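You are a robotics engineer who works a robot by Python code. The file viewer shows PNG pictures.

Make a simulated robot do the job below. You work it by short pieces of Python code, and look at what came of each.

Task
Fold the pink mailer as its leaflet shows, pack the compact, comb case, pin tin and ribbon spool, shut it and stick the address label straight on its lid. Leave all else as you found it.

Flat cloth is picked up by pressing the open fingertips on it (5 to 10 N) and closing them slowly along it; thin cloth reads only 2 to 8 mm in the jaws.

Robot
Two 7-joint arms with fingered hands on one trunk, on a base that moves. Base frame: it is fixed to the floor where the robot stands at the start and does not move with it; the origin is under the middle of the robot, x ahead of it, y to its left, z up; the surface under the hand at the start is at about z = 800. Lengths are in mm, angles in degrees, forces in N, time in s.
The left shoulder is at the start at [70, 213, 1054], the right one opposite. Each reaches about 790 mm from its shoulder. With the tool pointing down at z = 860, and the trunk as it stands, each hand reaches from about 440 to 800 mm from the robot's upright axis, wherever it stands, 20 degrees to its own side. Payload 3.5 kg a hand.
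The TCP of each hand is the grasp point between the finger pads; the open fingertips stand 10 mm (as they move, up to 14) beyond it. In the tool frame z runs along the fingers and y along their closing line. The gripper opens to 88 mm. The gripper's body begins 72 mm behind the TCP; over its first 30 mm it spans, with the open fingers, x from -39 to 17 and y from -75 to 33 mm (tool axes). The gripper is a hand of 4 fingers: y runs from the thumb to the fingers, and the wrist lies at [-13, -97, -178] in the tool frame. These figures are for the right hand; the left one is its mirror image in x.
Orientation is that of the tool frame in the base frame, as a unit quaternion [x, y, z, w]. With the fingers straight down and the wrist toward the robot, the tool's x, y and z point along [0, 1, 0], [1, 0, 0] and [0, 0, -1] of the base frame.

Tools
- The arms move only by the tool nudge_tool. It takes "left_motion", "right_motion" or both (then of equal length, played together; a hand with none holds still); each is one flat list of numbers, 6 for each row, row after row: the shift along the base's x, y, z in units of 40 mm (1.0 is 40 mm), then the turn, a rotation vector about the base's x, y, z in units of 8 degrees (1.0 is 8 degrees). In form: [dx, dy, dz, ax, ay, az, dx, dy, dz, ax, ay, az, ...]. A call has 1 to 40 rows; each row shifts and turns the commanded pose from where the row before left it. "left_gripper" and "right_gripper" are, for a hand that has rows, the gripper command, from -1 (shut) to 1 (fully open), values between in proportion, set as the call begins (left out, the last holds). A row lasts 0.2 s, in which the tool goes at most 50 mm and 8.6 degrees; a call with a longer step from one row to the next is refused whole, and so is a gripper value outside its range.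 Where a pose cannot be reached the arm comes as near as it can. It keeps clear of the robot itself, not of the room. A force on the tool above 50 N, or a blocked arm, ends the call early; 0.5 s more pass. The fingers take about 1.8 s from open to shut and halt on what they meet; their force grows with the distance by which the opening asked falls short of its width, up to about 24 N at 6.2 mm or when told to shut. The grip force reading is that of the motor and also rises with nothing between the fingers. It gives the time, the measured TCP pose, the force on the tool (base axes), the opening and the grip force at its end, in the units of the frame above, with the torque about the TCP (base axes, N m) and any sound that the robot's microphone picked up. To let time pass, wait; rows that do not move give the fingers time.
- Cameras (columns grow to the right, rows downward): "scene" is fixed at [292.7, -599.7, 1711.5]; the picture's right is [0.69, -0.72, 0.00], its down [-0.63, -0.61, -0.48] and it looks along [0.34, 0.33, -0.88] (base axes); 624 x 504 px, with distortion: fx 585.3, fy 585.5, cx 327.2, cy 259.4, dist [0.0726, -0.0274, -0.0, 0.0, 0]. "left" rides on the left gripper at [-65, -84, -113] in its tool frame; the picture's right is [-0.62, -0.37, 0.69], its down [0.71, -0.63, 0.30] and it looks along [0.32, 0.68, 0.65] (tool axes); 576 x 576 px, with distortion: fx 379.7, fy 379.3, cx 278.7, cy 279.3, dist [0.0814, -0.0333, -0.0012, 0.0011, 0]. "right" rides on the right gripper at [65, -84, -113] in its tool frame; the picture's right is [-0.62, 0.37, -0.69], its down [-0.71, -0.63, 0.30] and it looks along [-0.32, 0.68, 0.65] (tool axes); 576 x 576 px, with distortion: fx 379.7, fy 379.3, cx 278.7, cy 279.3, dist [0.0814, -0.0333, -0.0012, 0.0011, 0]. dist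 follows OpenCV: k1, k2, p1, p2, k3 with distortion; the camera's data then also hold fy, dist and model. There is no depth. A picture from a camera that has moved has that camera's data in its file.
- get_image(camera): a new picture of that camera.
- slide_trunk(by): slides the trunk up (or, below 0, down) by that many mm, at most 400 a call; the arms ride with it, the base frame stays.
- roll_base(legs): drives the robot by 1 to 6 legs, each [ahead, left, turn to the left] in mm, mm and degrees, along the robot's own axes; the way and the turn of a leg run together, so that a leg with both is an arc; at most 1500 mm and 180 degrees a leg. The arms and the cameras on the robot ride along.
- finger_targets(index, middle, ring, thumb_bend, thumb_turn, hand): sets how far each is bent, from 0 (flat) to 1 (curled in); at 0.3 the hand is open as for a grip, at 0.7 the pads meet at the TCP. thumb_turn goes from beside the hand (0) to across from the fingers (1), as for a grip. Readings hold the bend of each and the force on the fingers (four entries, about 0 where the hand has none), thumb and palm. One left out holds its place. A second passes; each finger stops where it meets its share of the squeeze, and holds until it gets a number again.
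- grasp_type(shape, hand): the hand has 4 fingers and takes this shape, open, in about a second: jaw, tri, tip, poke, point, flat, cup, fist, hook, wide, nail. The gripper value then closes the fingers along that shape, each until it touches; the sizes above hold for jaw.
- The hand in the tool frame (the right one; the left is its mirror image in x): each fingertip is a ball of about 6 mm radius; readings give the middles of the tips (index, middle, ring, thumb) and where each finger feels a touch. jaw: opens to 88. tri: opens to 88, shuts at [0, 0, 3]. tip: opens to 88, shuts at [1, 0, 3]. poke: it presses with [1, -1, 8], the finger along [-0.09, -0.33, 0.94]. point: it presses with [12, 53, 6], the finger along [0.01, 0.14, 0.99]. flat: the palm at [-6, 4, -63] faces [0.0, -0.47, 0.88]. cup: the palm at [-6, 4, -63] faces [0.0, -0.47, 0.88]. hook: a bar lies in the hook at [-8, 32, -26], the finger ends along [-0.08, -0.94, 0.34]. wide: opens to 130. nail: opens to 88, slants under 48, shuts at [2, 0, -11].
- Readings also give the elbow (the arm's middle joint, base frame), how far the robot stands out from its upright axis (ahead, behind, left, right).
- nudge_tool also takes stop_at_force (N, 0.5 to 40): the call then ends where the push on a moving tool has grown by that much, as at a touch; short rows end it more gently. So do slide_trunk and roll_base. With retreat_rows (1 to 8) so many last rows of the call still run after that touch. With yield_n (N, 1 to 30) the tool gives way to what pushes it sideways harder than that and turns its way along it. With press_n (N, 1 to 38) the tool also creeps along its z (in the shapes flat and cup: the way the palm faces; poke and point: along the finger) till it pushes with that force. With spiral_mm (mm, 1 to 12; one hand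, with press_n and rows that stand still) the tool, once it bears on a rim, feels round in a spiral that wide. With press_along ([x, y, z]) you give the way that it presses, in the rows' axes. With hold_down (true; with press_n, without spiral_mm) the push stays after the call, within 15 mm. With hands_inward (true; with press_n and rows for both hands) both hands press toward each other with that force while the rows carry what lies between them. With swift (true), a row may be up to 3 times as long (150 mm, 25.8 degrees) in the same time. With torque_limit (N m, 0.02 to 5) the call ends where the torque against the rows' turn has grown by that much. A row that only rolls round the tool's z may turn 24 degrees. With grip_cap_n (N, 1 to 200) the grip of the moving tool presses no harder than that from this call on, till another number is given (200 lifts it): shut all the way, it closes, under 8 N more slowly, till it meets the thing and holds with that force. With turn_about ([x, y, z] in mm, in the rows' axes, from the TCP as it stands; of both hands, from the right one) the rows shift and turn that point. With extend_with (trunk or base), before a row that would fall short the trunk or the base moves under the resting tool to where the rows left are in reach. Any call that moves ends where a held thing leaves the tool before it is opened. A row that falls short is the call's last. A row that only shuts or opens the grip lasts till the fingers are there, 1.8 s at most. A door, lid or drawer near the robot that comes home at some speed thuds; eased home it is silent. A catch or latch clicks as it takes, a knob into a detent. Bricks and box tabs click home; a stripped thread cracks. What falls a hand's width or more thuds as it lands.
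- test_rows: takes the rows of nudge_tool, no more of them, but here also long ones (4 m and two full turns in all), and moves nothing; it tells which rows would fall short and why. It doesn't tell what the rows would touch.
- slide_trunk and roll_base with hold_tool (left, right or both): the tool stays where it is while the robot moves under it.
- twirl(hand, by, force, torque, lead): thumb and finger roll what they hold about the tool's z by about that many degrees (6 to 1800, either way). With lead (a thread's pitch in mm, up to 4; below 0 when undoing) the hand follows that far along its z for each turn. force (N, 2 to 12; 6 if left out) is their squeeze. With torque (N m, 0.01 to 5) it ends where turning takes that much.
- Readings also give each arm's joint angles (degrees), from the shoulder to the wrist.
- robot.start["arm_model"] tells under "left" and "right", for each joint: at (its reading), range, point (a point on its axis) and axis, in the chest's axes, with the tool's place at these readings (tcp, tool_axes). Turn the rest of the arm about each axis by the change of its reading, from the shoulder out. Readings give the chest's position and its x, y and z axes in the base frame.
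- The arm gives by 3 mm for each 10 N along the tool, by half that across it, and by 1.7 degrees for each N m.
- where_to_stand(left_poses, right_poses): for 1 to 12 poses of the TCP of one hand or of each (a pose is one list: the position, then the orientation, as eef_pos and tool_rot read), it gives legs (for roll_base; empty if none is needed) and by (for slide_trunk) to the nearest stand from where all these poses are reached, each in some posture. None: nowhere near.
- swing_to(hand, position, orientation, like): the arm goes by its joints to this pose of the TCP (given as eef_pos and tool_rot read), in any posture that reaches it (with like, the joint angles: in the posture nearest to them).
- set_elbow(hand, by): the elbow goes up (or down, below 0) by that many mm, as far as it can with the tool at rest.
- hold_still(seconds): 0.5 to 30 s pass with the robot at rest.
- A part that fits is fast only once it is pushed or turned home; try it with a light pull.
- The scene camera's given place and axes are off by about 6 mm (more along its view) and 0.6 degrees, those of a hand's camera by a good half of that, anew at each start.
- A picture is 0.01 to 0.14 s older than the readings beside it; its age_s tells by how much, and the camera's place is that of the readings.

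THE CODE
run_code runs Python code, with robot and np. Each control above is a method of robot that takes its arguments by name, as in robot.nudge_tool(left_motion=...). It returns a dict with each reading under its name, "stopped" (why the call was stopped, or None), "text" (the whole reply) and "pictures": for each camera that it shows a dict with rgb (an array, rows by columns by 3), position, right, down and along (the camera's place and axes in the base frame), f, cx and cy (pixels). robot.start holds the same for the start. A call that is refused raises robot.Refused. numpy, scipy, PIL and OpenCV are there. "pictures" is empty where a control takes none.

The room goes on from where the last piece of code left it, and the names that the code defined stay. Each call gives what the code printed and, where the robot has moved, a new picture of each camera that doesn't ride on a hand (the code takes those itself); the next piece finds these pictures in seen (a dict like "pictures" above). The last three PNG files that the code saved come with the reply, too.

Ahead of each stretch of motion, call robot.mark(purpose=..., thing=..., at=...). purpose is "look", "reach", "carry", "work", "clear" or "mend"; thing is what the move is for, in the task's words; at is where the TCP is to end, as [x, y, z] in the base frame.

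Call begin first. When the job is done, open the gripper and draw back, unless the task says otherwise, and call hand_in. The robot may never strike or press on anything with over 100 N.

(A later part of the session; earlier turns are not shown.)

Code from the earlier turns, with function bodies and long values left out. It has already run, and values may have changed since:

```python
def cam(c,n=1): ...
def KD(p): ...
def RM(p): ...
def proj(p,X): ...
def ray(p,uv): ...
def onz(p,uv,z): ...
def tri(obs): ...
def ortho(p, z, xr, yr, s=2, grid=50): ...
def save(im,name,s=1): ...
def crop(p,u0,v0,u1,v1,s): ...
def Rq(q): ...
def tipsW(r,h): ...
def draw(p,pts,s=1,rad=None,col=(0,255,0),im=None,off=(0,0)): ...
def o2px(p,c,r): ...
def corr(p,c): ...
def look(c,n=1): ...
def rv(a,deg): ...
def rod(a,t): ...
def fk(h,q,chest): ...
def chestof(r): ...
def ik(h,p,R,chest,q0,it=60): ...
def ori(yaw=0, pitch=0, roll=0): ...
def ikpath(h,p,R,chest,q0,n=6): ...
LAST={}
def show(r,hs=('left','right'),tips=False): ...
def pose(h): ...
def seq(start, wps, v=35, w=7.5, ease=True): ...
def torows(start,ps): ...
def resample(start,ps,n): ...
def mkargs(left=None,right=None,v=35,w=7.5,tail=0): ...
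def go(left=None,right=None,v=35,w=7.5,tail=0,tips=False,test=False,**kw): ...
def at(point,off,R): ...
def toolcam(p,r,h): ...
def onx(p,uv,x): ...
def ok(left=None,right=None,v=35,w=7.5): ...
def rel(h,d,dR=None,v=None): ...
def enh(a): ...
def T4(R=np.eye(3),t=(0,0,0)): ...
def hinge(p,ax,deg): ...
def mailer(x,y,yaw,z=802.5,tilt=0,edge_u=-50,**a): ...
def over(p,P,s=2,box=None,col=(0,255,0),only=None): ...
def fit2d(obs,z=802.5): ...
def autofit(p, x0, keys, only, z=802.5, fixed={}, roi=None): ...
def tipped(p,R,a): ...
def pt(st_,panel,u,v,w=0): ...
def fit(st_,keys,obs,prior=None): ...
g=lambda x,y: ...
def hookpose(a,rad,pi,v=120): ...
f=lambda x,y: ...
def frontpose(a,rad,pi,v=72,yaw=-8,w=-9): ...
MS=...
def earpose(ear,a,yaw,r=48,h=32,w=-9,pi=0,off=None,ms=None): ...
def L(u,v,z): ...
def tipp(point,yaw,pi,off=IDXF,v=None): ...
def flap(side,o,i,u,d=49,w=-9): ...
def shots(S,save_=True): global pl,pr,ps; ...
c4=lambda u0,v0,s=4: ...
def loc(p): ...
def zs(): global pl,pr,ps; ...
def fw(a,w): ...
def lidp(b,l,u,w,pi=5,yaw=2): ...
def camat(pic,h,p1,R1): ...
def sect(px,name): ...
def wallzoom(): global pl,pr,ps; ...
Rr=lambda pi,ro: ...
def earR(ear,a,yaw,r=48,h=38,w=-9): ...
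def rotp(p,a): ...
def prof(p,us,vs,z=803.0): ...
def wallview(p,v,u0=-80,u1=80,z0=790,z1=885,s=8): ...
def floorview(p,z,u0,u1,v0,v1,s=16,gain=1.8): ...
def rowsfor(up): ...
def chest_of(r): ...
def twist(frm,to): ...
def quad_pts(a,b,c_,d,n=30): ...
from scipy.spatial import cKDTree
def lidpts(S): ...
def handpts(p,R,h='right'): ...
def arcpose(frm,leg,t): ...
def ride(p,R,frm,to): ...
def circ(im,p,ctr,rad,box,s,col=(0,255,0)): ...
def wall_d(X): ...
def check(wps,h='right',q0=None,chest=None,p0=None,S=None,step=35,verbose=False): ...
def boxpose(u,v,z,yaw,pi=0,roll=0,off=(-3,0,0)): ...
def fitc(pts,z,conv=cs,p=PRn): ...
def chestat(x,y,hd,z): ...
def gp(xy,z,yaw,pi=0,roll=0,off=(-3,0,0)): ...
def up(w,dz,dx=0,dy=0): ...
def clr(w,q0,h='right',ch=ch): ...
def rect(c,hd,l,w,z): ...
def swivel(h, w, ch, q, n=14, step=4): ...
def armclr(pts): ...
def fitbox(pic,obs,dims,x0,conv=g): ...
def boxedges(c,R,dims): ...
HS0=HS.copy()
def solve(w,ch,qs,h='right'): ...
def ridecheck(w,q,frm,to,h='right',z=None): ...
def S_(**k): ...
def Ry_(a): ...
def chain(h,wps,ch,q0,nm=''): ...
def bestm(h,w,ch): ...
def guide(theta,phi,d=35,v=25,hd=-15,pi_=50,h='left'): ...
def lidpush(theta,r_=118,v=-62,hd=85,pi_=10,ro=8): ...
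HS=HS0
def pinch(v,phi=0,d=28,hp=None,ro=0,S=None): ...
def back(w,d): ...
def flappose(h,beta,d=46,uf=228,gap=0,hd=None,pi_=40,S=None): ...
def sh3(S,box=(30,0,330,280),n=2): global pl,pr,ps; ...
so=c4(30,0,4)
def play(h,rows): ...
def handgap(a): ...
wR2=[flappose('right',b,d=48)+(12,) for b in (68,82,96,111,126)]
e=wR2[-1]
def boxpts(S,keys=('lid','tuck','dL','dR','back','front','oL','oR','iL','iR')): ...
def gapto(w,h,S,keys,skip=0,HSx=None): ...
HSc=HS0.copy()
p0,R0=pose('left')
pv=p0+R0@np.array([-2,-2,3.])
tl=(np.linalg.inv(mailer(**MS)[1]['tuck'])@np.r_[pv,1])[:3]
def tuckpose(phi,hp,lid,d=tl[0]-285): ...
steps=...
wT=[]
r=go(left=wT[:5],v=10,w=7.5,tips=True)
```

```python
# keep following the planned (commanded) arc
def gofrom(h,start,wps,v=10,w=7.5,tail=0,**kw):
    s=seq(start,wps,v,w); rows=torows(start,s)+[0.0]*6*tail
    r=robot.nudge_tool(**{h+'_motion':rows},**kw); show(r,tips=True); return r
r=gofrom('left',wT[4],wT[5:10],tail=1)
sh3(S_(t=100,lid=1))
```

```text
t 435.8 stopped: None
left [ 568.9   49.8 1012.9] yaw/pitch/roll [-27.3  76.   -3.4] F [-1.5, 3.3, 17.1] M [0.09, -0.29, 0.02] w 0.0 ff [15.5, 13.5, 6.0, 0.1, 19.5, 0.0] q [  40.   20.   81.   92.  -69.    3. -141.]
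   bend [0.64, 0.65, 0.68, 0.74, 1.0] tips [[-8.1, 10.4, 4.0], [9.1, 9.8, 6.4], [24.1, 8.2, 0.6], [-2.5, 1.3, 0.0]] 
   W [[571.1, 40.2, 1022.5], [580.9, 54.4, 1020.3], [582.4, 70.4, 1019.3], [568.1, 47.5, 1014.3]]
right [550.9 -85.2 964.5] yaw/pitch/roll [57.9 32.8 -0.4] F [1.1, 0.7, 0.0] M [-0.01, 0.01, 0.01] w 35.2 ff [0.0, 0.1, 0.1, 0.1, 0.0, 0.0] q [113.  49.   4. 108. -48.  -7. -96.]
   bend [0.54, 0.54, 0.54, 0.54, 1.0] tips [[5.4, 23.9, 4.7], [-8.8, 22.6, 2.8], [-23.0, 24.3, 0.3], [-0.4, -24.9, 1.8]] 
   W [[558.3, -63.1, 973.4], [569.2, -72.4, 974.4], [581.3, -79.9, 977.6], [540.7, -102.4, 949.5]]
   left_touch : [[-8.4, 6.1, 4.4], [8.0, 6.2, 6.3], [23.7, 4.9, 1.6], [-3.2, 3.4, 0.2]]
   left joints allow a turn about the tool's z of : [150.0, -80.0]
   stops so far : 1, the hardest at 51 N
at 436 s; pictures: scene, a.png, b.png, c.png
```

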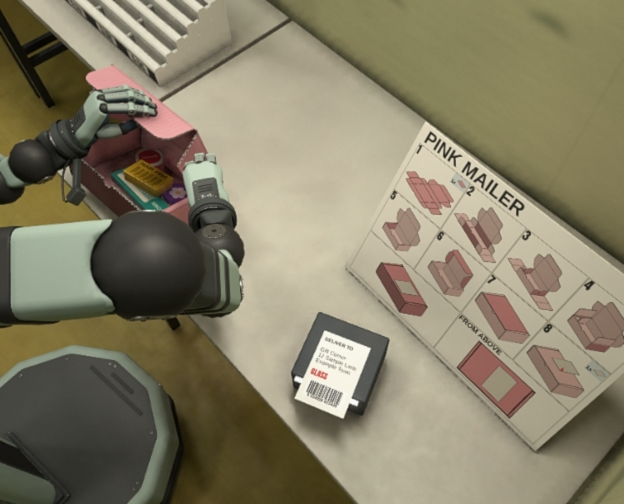

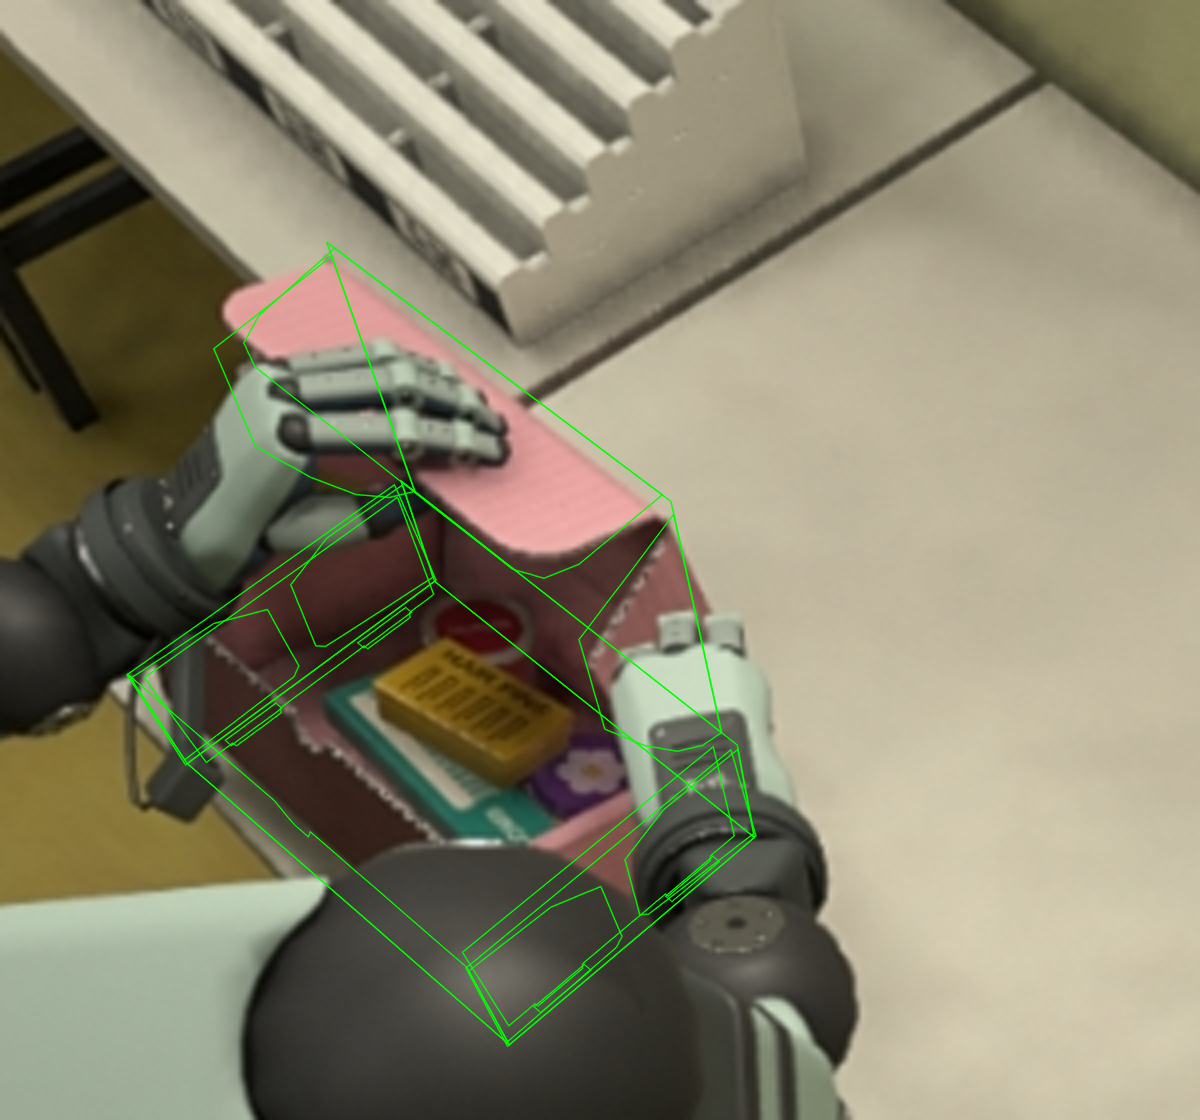

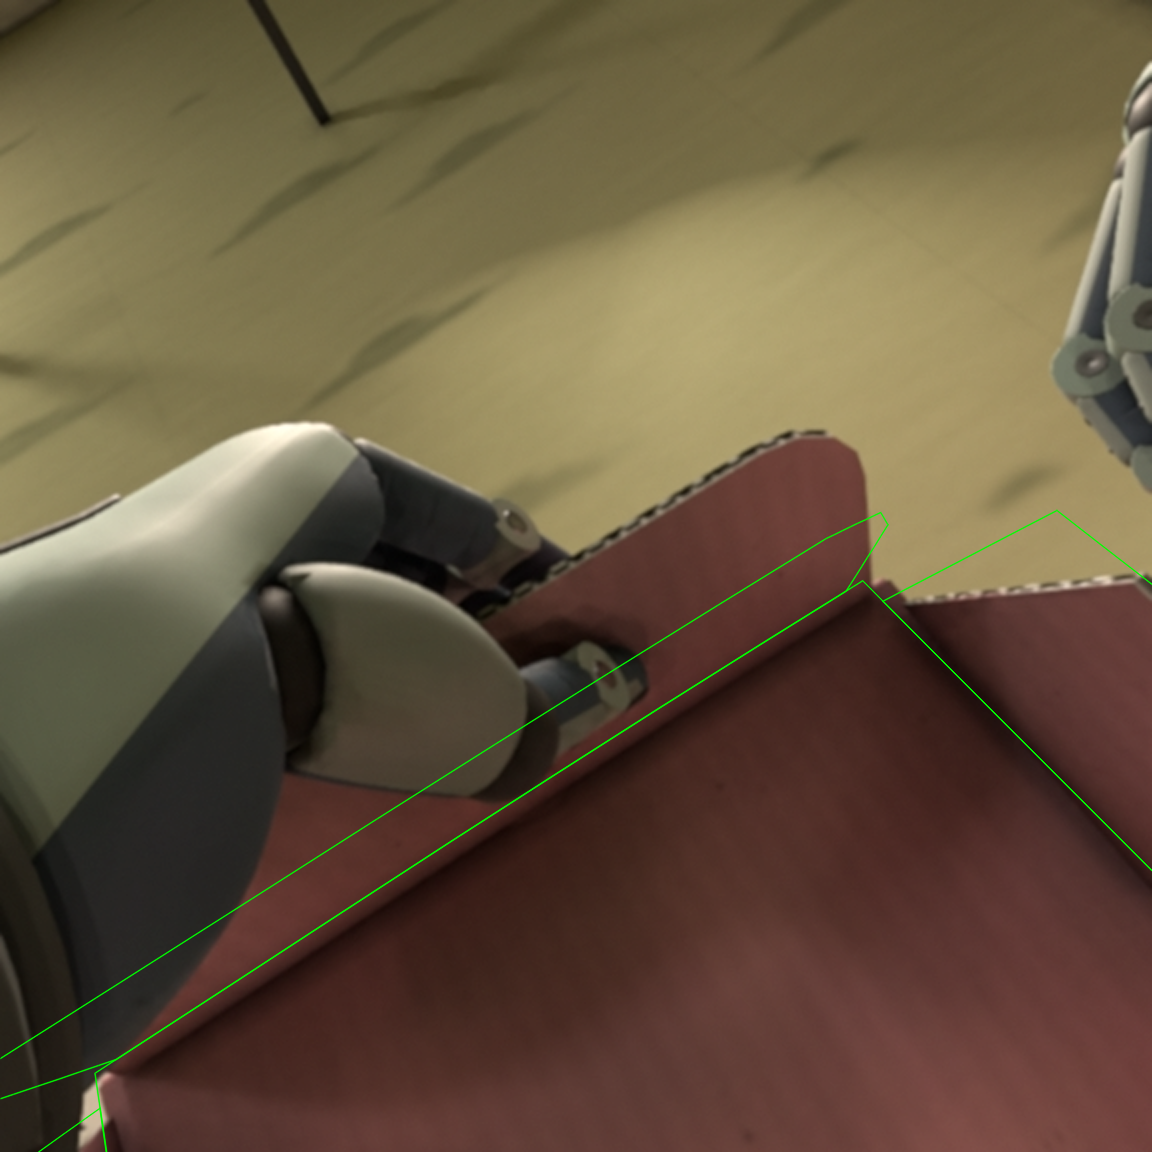

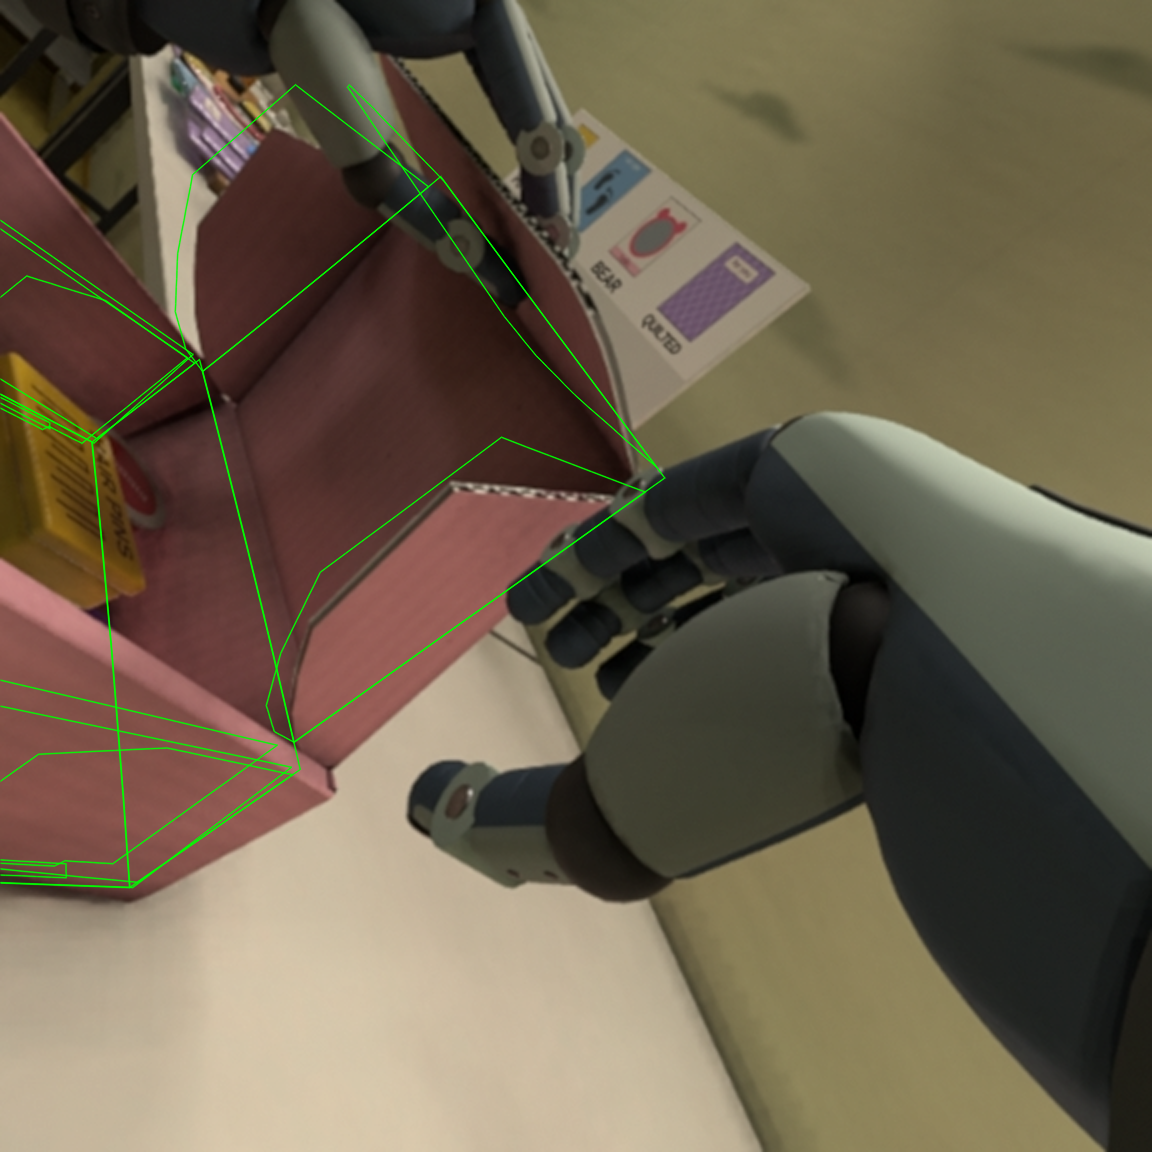

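```python
import inspect
ps=look('scene',2); pl=look('left',2); pr=look('right',2)
save(crop(ps,30,0,330,280,4),'a.png'); save(pl['rgb'],'b.png',2); save(pr['rgb'],'c.png',2)
print({k:LAST[k] for k in LAST if k.startswith('left')})
print(tl, R0)
for i,w in enumerate(wT): print(i,w[0].round(1) if not isinstance(w[0],tuple) else w[0][0].round(1))
import dis
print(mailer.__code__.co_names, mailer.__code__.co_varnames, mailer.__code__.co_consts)
```

```text
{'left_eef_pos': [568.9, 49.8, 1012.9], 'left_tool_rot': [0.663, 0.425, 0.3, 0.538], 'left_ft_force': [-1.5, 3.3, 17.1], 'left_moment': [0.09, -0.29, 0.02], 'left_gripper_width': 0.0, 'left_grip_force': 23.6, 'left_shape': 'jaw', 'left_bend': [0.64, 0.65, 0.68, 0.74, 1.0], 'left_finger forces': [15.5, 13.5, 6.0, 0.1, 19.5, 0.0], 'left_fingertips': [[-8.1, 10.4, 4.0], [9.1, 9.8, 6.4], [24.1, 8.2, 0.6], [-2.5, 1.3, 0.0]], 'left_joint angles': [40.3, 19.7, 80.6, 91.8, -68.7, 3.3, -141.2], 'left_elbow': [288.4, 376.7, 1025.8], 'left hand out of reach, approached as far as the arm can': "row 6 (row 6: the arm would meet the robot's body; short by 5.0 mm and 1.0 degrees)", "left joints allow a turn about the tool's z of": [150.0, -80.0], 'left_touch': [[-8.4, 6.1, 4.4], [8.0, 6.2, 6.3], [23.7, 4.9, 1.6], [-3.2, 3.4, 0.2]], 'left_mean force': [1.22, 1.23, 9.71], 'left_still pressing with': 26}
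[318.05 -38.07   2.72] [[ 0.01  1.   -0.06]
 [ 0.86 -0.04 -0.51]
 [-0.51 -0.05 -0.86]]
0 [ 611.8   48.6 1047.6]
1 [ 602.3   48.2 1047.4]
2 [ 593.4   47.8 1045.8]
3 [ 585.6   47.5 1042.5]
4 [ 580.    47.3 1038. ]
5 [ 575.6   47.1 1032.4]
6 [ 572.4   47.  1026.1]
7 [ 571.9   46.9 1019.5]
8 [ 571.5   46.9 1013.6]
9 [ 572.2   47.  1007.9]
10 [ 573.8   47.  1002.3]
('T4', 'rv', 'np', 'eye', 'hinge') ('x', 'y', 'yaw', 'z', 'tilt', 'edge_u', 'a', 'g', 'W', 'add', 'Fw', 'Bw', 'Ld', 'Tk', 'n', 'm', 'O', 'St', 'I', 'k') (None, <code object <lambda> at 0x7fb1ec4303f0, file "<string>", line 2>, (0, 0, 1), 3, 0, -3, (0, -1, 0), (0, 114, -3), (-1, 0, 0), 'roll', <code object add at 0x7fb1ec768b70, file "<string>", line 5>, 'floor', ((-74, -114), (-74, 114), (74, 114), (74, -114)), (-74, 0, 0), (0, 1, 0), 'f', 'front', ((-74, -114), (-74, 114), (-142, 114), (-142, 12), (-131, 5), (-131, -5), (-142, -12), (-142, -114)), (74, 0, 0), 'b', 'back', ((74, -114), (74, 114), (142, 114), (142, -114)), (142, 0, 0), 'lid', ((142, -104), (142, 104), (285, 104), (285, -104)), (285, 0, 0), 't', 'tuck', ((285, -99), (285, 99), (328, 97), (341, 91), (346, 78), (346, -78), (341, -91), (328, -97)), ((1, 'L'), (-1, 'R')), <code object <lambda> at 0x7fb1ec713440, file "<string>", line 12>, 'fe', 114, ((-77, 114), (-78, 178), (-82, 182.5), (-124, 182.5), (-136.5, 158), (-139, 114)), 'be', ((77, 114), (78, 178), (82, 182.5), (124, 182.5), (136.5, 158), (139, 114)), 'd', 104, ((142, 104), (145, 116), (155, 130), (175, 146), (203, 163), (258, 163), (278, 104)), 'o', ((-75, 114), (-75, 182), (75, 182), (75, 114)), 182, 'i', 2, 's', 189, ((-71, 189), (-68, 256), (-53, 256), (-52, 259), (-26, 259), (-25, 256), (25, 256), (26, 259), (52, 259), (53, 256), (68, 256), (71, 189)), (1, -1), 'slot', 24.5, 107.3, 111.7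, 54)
at 436 s; pictures: a.png, b.png, c.png
```

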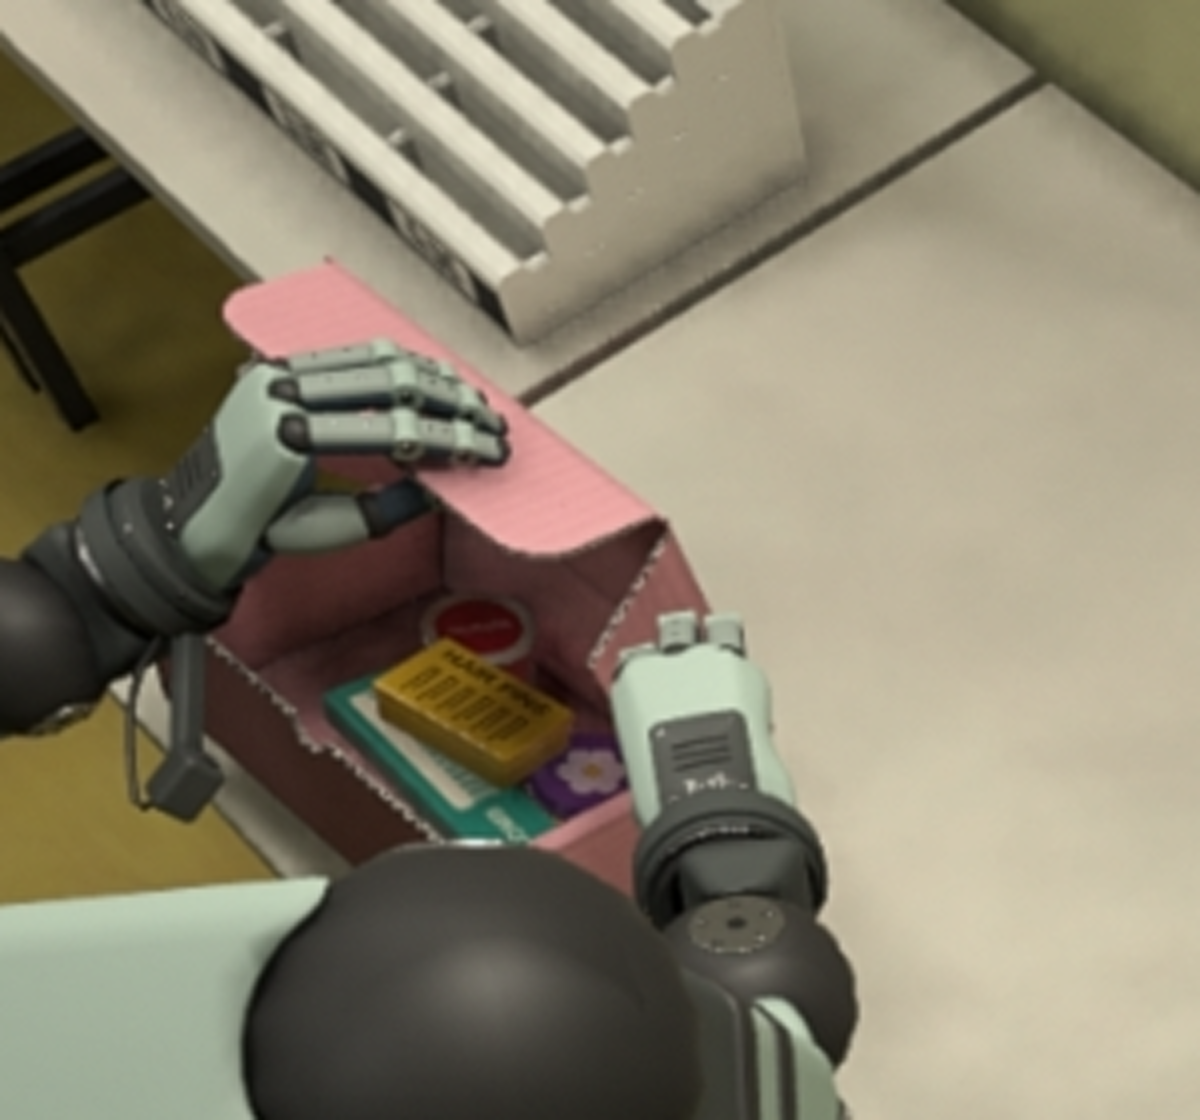

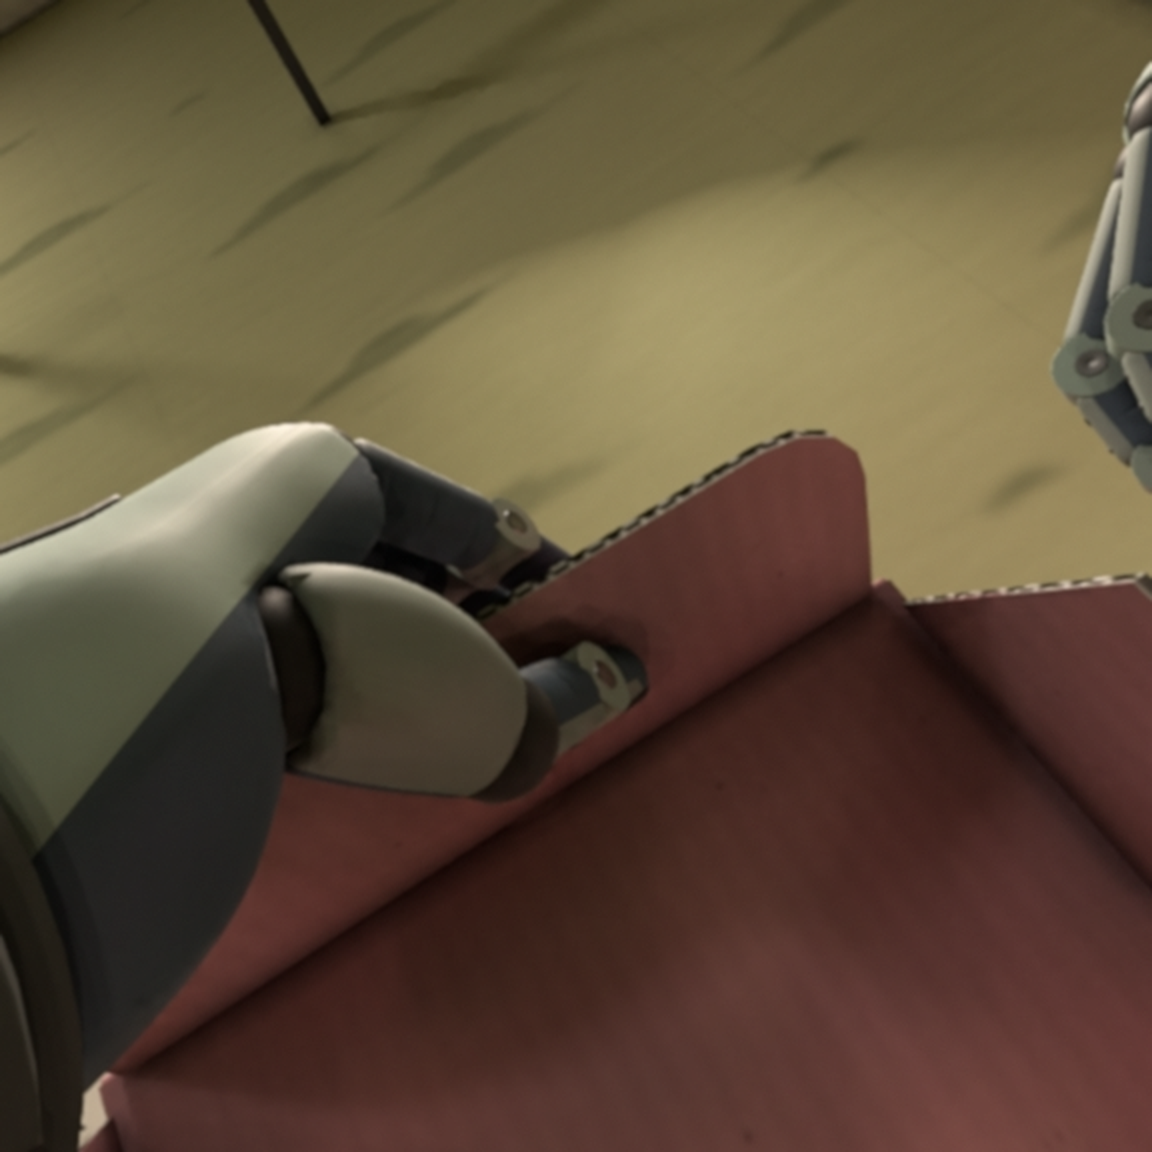

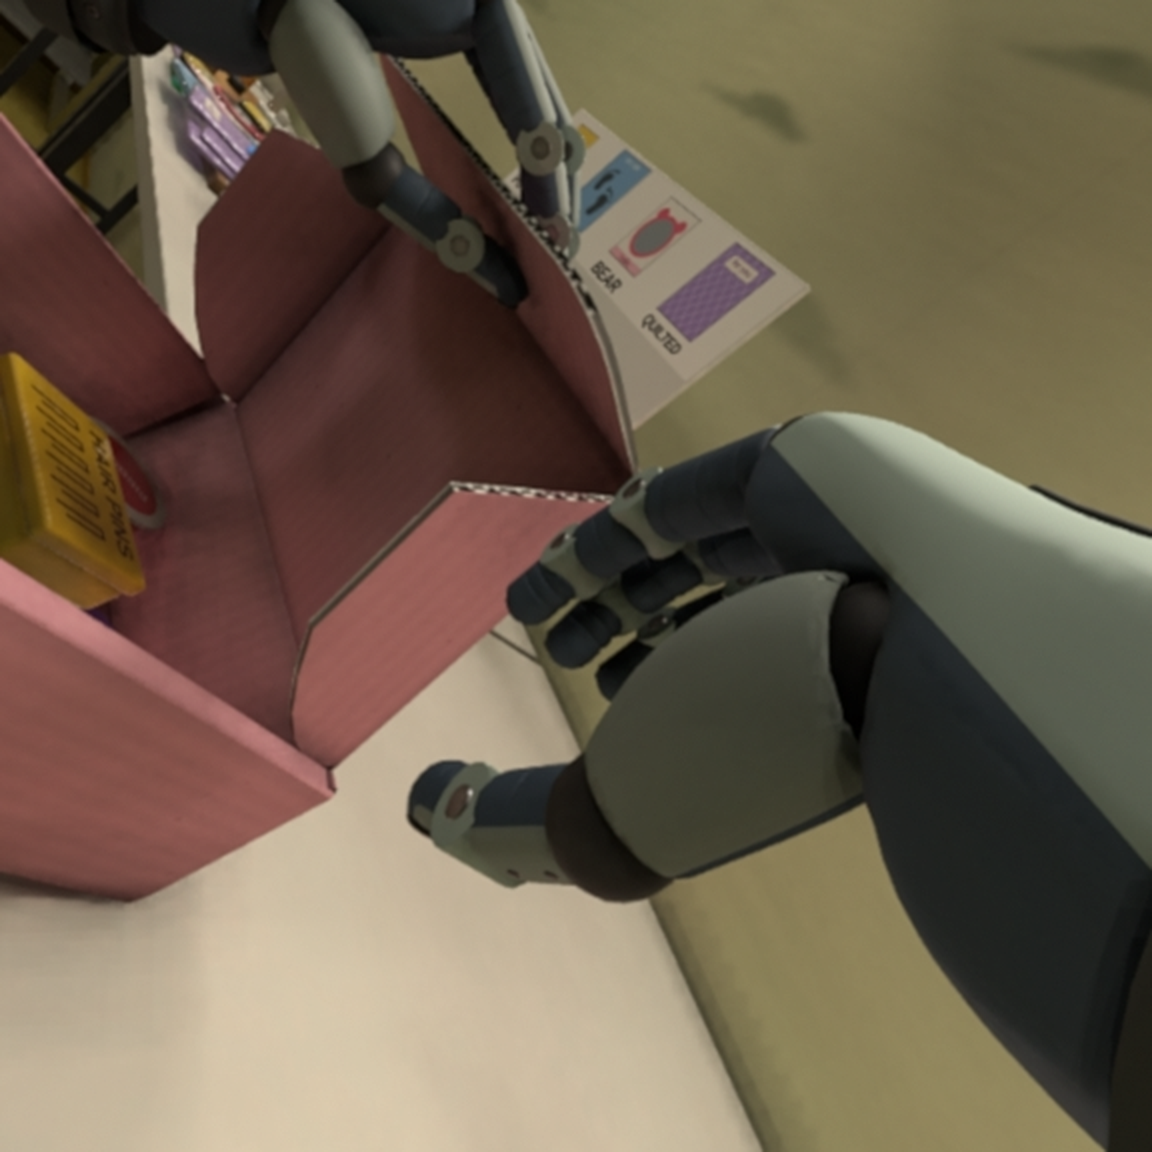

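```python
obs=[('floor',(76,-118,-3),pr,g(132,900)),('floor',(76,-118,67),pr,g(333,795)),('lid',(142,104),pr,g(232,403)),('lid',(285,-104),pr,g(635,478)),
('dR',(258,-163),pr,g(452,487)),('dR',(203,-163),pr,g(308,628)),('dL',(258,163),pr,g(275,130)),('dL',(203,163),pr,g(198,228)),
('lid',(285,-104),pl,g(886,583)),('lid',(285,104),pl,g(104,1077)),('tuck',(346,-78),pl,g(795,433)),('dR',(258,-163),pl,g(1143,578)),
('lid',(285,-104),ps,so(665,520)),('lid',(285,104),ps,so(330,260)),('front',(-131,0),ps,so(315,745)),('dR',(258,-163),ps,so(595,662))]
for tl0 in (20,-20):
    S1=fit(S_(edge_u=76,tilt=tl0,lid=35,t=60),['x','y','yaw','tilt','b','lid','t','dL','dR'],obs)
```

```text
{'x': 518.3, 'y': 78.3, 'yaw': 2.0, 'tilt': -16.0, 'b': 85.0, 'lid': 28.2, 'f': 89.5, 'feL': 90, 'beL': 90, 'oL': 90, 'iL': 180, 'beR': 90, 'feR': 90, 'oR': 90, 'iR': 180, 'dL': 89.2, 'dR': 83.3, 't': 69.4, 'edge_u': 76} res [3.  1.4 1.6 3.9 1.2 0.4 1.8 2.6 0.4 2.9 5.5 1.5 0.4 1.8 0.3 2.3]
{'x': 518.3, 'y': 78.3, 'yaw': 2.0, 'tilt': -16.0, 'b': 85.0, 'lid': 28.2, 'f': 89.5, 'feL': 90, 'beL': 90, 'oL': 90, 'iL': 180, 'beR': 90, 'feR': 90, 'oR': 90, 'iR': 180, 'dL': 89.2, 'dR': 83.3, 't': 69.4, 'edge_u': 76} res [3.  1.4 1.6 3.9 1.2 0.4 1.8 2.6 0.4 2.9 5.5 1.5 0.4 1.8 0.3 2.3]
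at 436 s; pictures: none, as the robot has not moved
```

```python
P=mailer(**S1)[0]
save(over(ps,P,4,(30,0,330,280)),'a.png',1); save(over(pl,P,2),'b.png',1); save(over(pr,P,2),'c.png',1)
M=mailer(**S1)[1]
p,R=pose('left')
T=np.array(LAST['left_fingertips'])@R.T+p
Tt=np.array(LAST['left_touch'])@R.T+p
Mi=np.linalg.inv(M['tuck'])
print((np.c_[T,np.ones(4)]@Mi.T)[:,:3].round(1))
print((np.c_[Tt,np.ones(4)]@Mi.T)[:,:3].round(1))
print('tool axes in tuck frame',(Mi[:3,:3]@R).round(2))
print(pt(S1,'tuck',285,-38),pt(S1,'lid',142,-38),pt(S1,'floor',76,-38,-3),pt(S1,'front',-142,0))
```

```text
[[317.4 -40.   -6.9]
 [306.9 -26.1  -7.1]
 [304.6 -10.1  -6.6]
 [318.2 -32.5   1.7]]
[[317.2 -40.1  -2.6]
 [307.5 -26.8  -3.5]
 [303.9 -10.7  -3.3]
 [318.3 -33.4  -0.3]]
tool axes in tuck frame [[-0.49 -0.01 -0.87]
 [ 0.87 -0.07 -0.49]
 [-0.06 -1.    0.04]]
[ 600.93   43.16 1008.29] [618.84  43.79 866.42] [595.58  42.98 799.5 ] [469.14  76.58 909.26]
at 436 s; pictures: a.png, b.png, c.png
```

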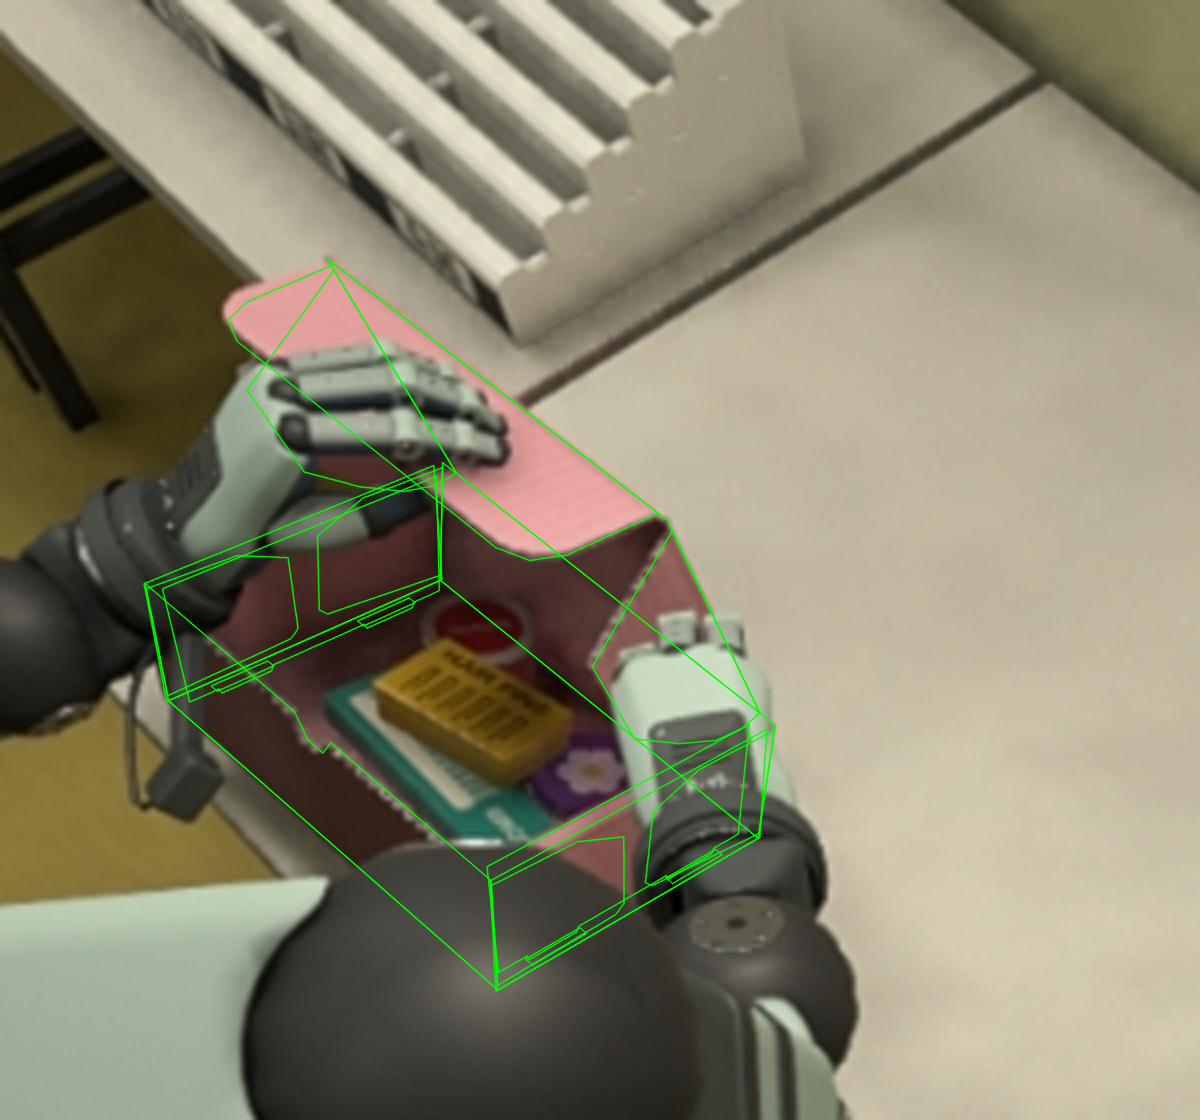

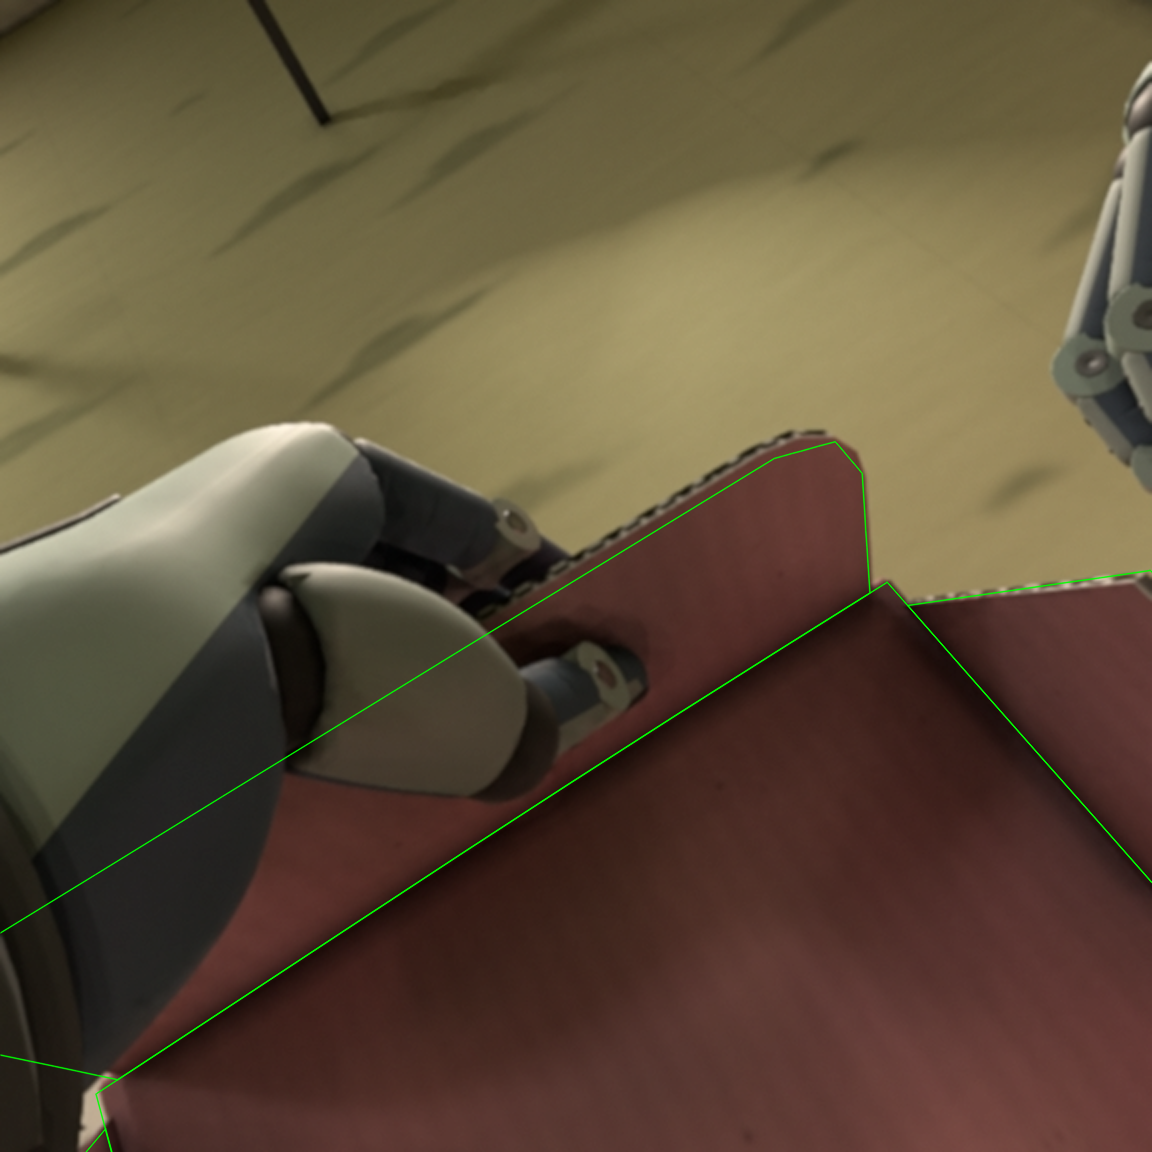

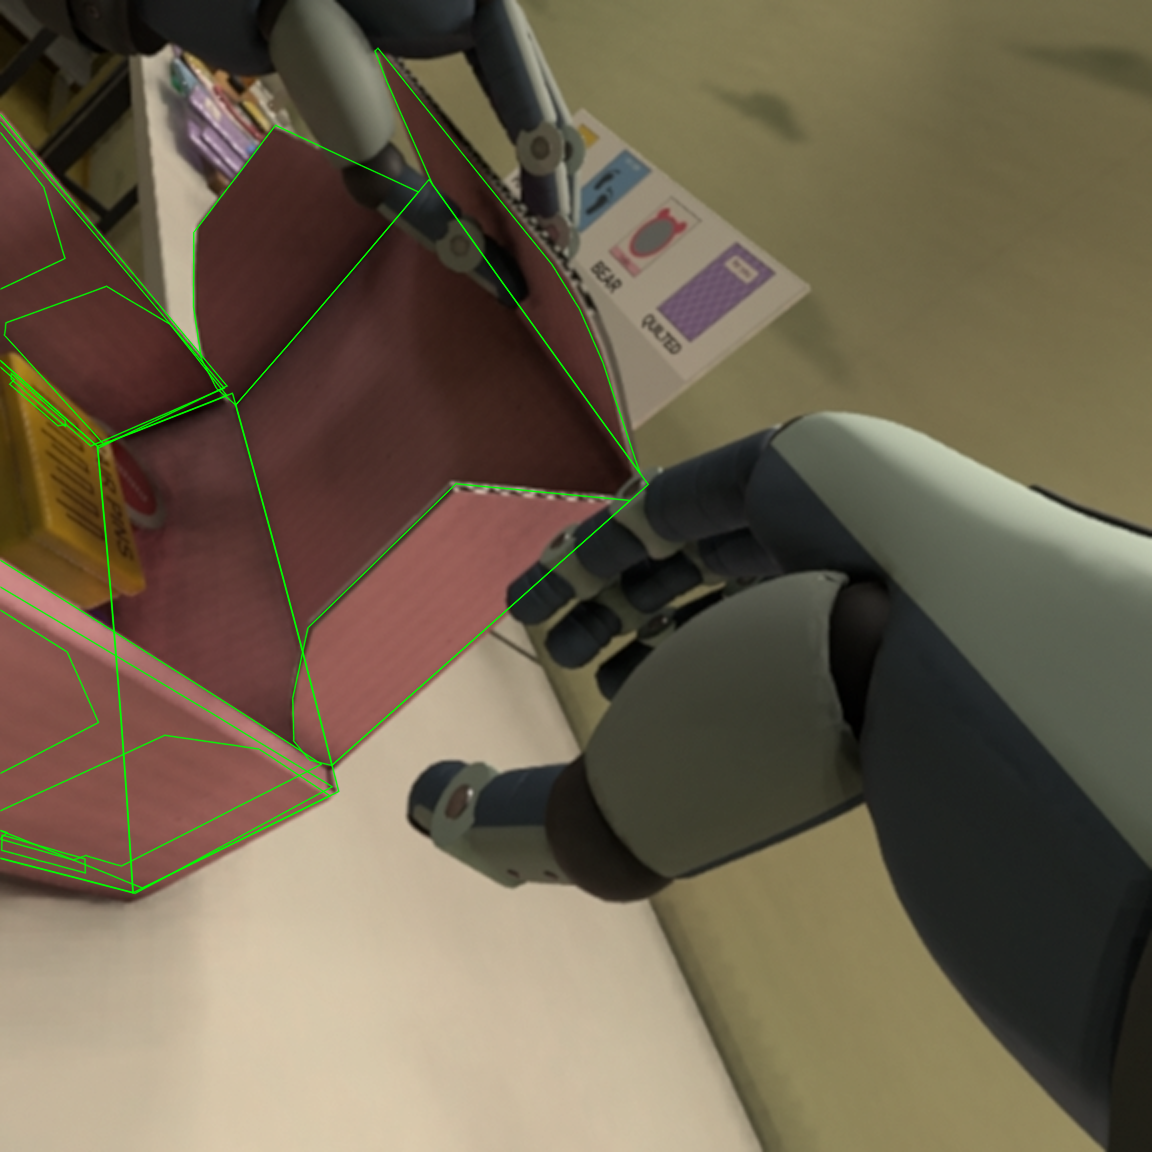

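```python
SF=S_(x=518.3,y=78.3,yaw=2.0,lid=6,t=70,dL=85,dR=83.3)
MS.update(x=518.3,y=78.3,yaw=2.0)
wl=[rel('left',(-4,0,8)),rel('left',(-8,0,16))]
for hd,pi_,u in ((90,30,-25),(80,25,-25),(70,25,-25),(70,30,-35),(80,35,-35)):
    wr=boxpose(u,-113,918,hd,pi_,0,off=(-6,0,9)); wr2=up(wr,-47)
    a=mkargs(wl,[wr],v=12,w=5)
    print(hd,pi_,u,'hand gap',handgap(a),'box gap',gapto(wr,'right',S1,('lid','tuck','dR','oR','front'),HSx=HSc),gapto(wr,'right',SF,('lid','tuck','dR'),HSx=HSc),gapto(wr2,'right',SF,('lid','tuck','dR','front'),HSx=HSc))
    print(robot.test_rows(**mkargs(wl,[wr,wr2],v=12,w=5))['text'][:300])
    check([wr,wr2],'right',S=SF)
```

```text
90 30 -25 hand gap [78, 72, 66, 62, 59, 55, 54, 55] box gap (10, 3) (15, 5) (18, 6)
every row is in reach
left fingertips at the last pose, as now bent (base frame): [[564.0, 37.0, 1027.0], [574.0, 52.0, 1024.0], [576.0, 67.0, 1024.0], [561.0, 44.0, 1019.0]]
right fingertips at the last pose, as now bent (base frame): [[487.0, -17.0, 888.0], [501.0, -18.0, 888.0], [515.0, -18.0, 89
0 [491. -40. 926.] stand hand/arm [220. 223.] lid hand/arm [ -7. 145.] wall 384.0 ikerr 0 q [102.  37.   8.  95. -51. -33. -99.] elbow [ 401. -291. 1271.]
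1 [491. -40. 879.] stand hand/arm [198. 201.] lid hand/arm [ 18. 139.] wall 431.0 ikerr 0 q [ 91.  35.  12.  86. -53. -33. -99.] elbow [ 405. -284. 1226.]
80 25 -25 hand gap [78, 71, 65, 61, 58, 56, 53, 54] box gap (10, 3) (14, 5) (19, 6)
every row is in reach
left fingertips at the last pose, as now bent (base frame): [[564.0, 37.0, 1027.0], [574.0, 52.0, 1024.0], [576.0, 67.0, 1024.0], [561.0, 44.0, 1019.0]]
right fingertips at the last pose, as now bent (base frame): [[490.0, -14.0, 886.0], [504.0, -18.0, 886.0], [518.0, -20.0, 88
0 [491. -38. 926.] stand hand/arm [252. 258.] lid hand/arm [ -6. 146.] wall 388.0 ikerr 0 q [ 108.   37.    5.  105.  -45.  -19. -101.] elbow [ 396. -293. 1296.]
1 [491. -38. 879.] stand hand/arm [233. 235.] lid hand/arm [ 18. 136.] wall 429.0 ikerr 0 q [  98.   36.    8.   98.  -47.  -19. -102.] elbow [ 404. -287. 1252.]
70 25 -25 hand gap [78, 71, 65, 61, 58, 56, 56, 55] box gap (9, 3) (15, 5) (22, 5)
every row is in reach
left fingertips at the last pose, as now bent (base frame): [[564.0, 37.0, 1027.0], [574.0, 52.0, 1024.0], [576.0, 67.0, 1024.0], [561.0, 44.0, 1019.0]]
right fingertips at the last pose, as now bent (base frame): [[493.0, -13.0, 886.0], [506.0, -18.0, 886.0], [520.0, -23.0, 88
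0 [490. -37. 926.] stand hand/arm [259. 272.] lid hand/arm [ -6. 152.] wall 385.0 ikerr 0 q [ 109.   39.    4.  112.  -44.   -8. -102.] elbow [ 389. -304. 1296.]
1 [490. -37. 879.] stand hand/arm [258. 261.] lid hand/arm [ 13. 142.] wall 417.0 ikerr 0 q [  98.   38.    8.  104.  -47.   -7. -103.] elbow [ 398. -297. 1252.]
70 30 -35 hand gap [79, 72, 67, 64, 61, 60, 60, 60] box gap (6, 3) (26, 5) (24, 0)
every row is in reach
left fingertips at the last pose, as now bent (base frame): [[564.0, 37.0, 1027.0], [574.0, 52.0, 1024.0], [576.0, 67.0, 1024.0], [561.0, 44.0, 1019.0]]
right fingertips at the last pose, as now bent (base frame): [[484.0, -14.0, 888.0], [497.0, -20.0, 888.0], [510.0, -25.0, 89
0 [480. -38. 926.] stand hand/arm [259. 273.] lid hand/arm [ -6. 162.] wall 381.0 ikerr 0 q [ 105.   42.    5.  112.  -49.  -10. -105.] elbow [ 382. -317. 1278.]
1 [480. -38. 879.] stand hand/arm [259. 261.] lid hand/arm [ 22. 157.] wall 405.0 ikerr 0 q [  94.   41.   10.  103.  -52.  -10. -106.] elbow [ 390. -309. 1234.]
80 35 -35 hand gap [79, 73, 68, 65, 62, 60, 59, 58] box gap (6, 3) (26, 5) (23, 0)
every row is in reach
left fingertips at the last pose, as now bent (base frame): [[564.0, 37.0, 1027.0], [574.0, 52.0, 1024.0], [576.0, 67.0, 1024.0], [561.0, 44.0, 1019.0]]
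right fingertips at the last pose, as now bent (base frame): [[479.0, -17.0, 889.0], [493.0, -21.0, 889.0], [507.0, -24.0, 89
0 [481. -40. 925.] stand hand/arm [246. 248.] lid hand/arm [ -7. 161.] wall 382.0 ikerr 0 q [ 100.   42.    8.  101.  -54.  -24. -103.] elbow [ 387. -314. 1258.]
1 [481. -40. 878.] stand hand/arm [223. 225.] lid hand/arm [ 24. 158.] wall 409.0 ikerr 0 q [  88.   40.   13.   92.  -57.  -25. -103.] elbow [ 391. -305. 1213.]
at 436 s; pictures: scene
```

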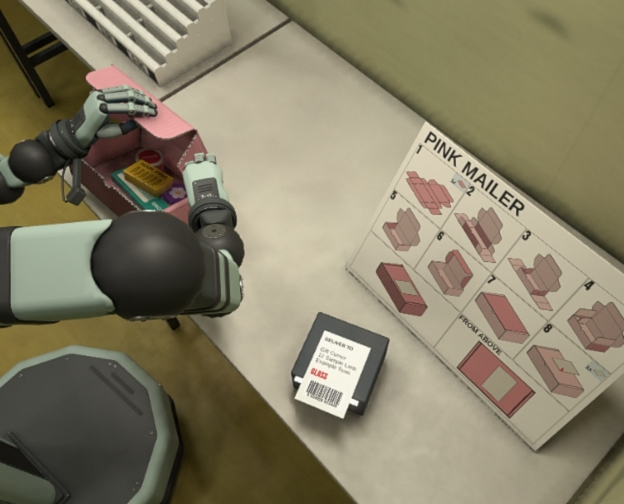

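```python
wr=boxpose(-30,-113,918,75,25,0,off=(-6,0,9)); wr0=(np.array([507.,-76,945]),ori(68,29))
print([gapto(w_,'right',S1,('lid','tuck','dR','oR','front'),HSx=HSc) for w_ in seq(pose('right'),[wr0,wr],12,5)])
robot.mark(purpose='mend',thing='pink mailer, tipped: let it down flat',at=[float(a) for a in wl[-1][0]])
r=go(left=wl,right=[wr0,wr],v=12,w=5,tail=2,right_gripper=-1,tips=True)
sh3(SF)
```

```text
[(37, 0), (39, 0), (40, 4), (42, 5), (41, 5), (33, 5), (26, 0), (18, 0), (8, 3)]
t 439.3 stopped: None
left [ 561.6   48.7 1022.5] yaw/pitch/roll [-27.6  75.1  -3.6] F [-2.0, 2.1, 7.6] M [-0.02, -0.11, 0.01] w 0.0 ff [14.1, 13.2, 2.4, 0.0, 23.4, 0.0] q [  41.   21.   80.   97.  -69.    6. -144.]
   bend [0.65, 0.66, 0.7, 0.74, 1.0] tips [[-8.1, 10.4, 4.0], [5.0, 7.3, 4.6], [22.6, 6.1, -0.2], [-4.5, 1.6, 0.2]] 
   W [[563.9, 39.0, 1032.0], [569.7, 50.5, 1028.0], [573.4, 68.4, 1027.0], [560.1, 44.5, 1024.3]]
right [484.9 -38.1 926.4] yaw/pitch/roll [76.6 25.3  0.3] F [-0.4, -0.2, 0.3] M [0.04, -0.02, 0.01] w 0.0 ff [0.1, 0.0, 0.0, 0.1, 0.0, 0.0] q [ 109.   39.    3.  111.  -45.  -13. -102.]
   bend [0.71, 0.72, 0.71, 0.74, 1.0] tips [[5.3, 0.7, 3.0], [-7.6, 1.0, 2.3], [-23.5, 3.2, -0.1], [-0.1, 1.6, -0.2]] 
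   W [[480.2, -35.0, 924.0], [492.7, -38.0, 924.7], [508.4, -40.8, 927.7], [485.3, -36.8, 927.3]]
   left_mean force : [-1.22, 2.79, 7.57]
   left_touch : [[-8.6, 7.3, 4.1], [4.3, 4.0, 4.8], [23.1, 1.4, -0.6], [-4.6, 4.3, 0.3]]
   right_mean force : [0.1, 0.03, 0.18]
   left joints allow a turn about the tool's z of : [150.0, -70.0]
   right joints allow a turn about the tool's z of : [80.0, -120.0]
   stops so far : 1, the hardest at 51 N
at 439 s; pictures: scene, a.png, b.png, c.png
```

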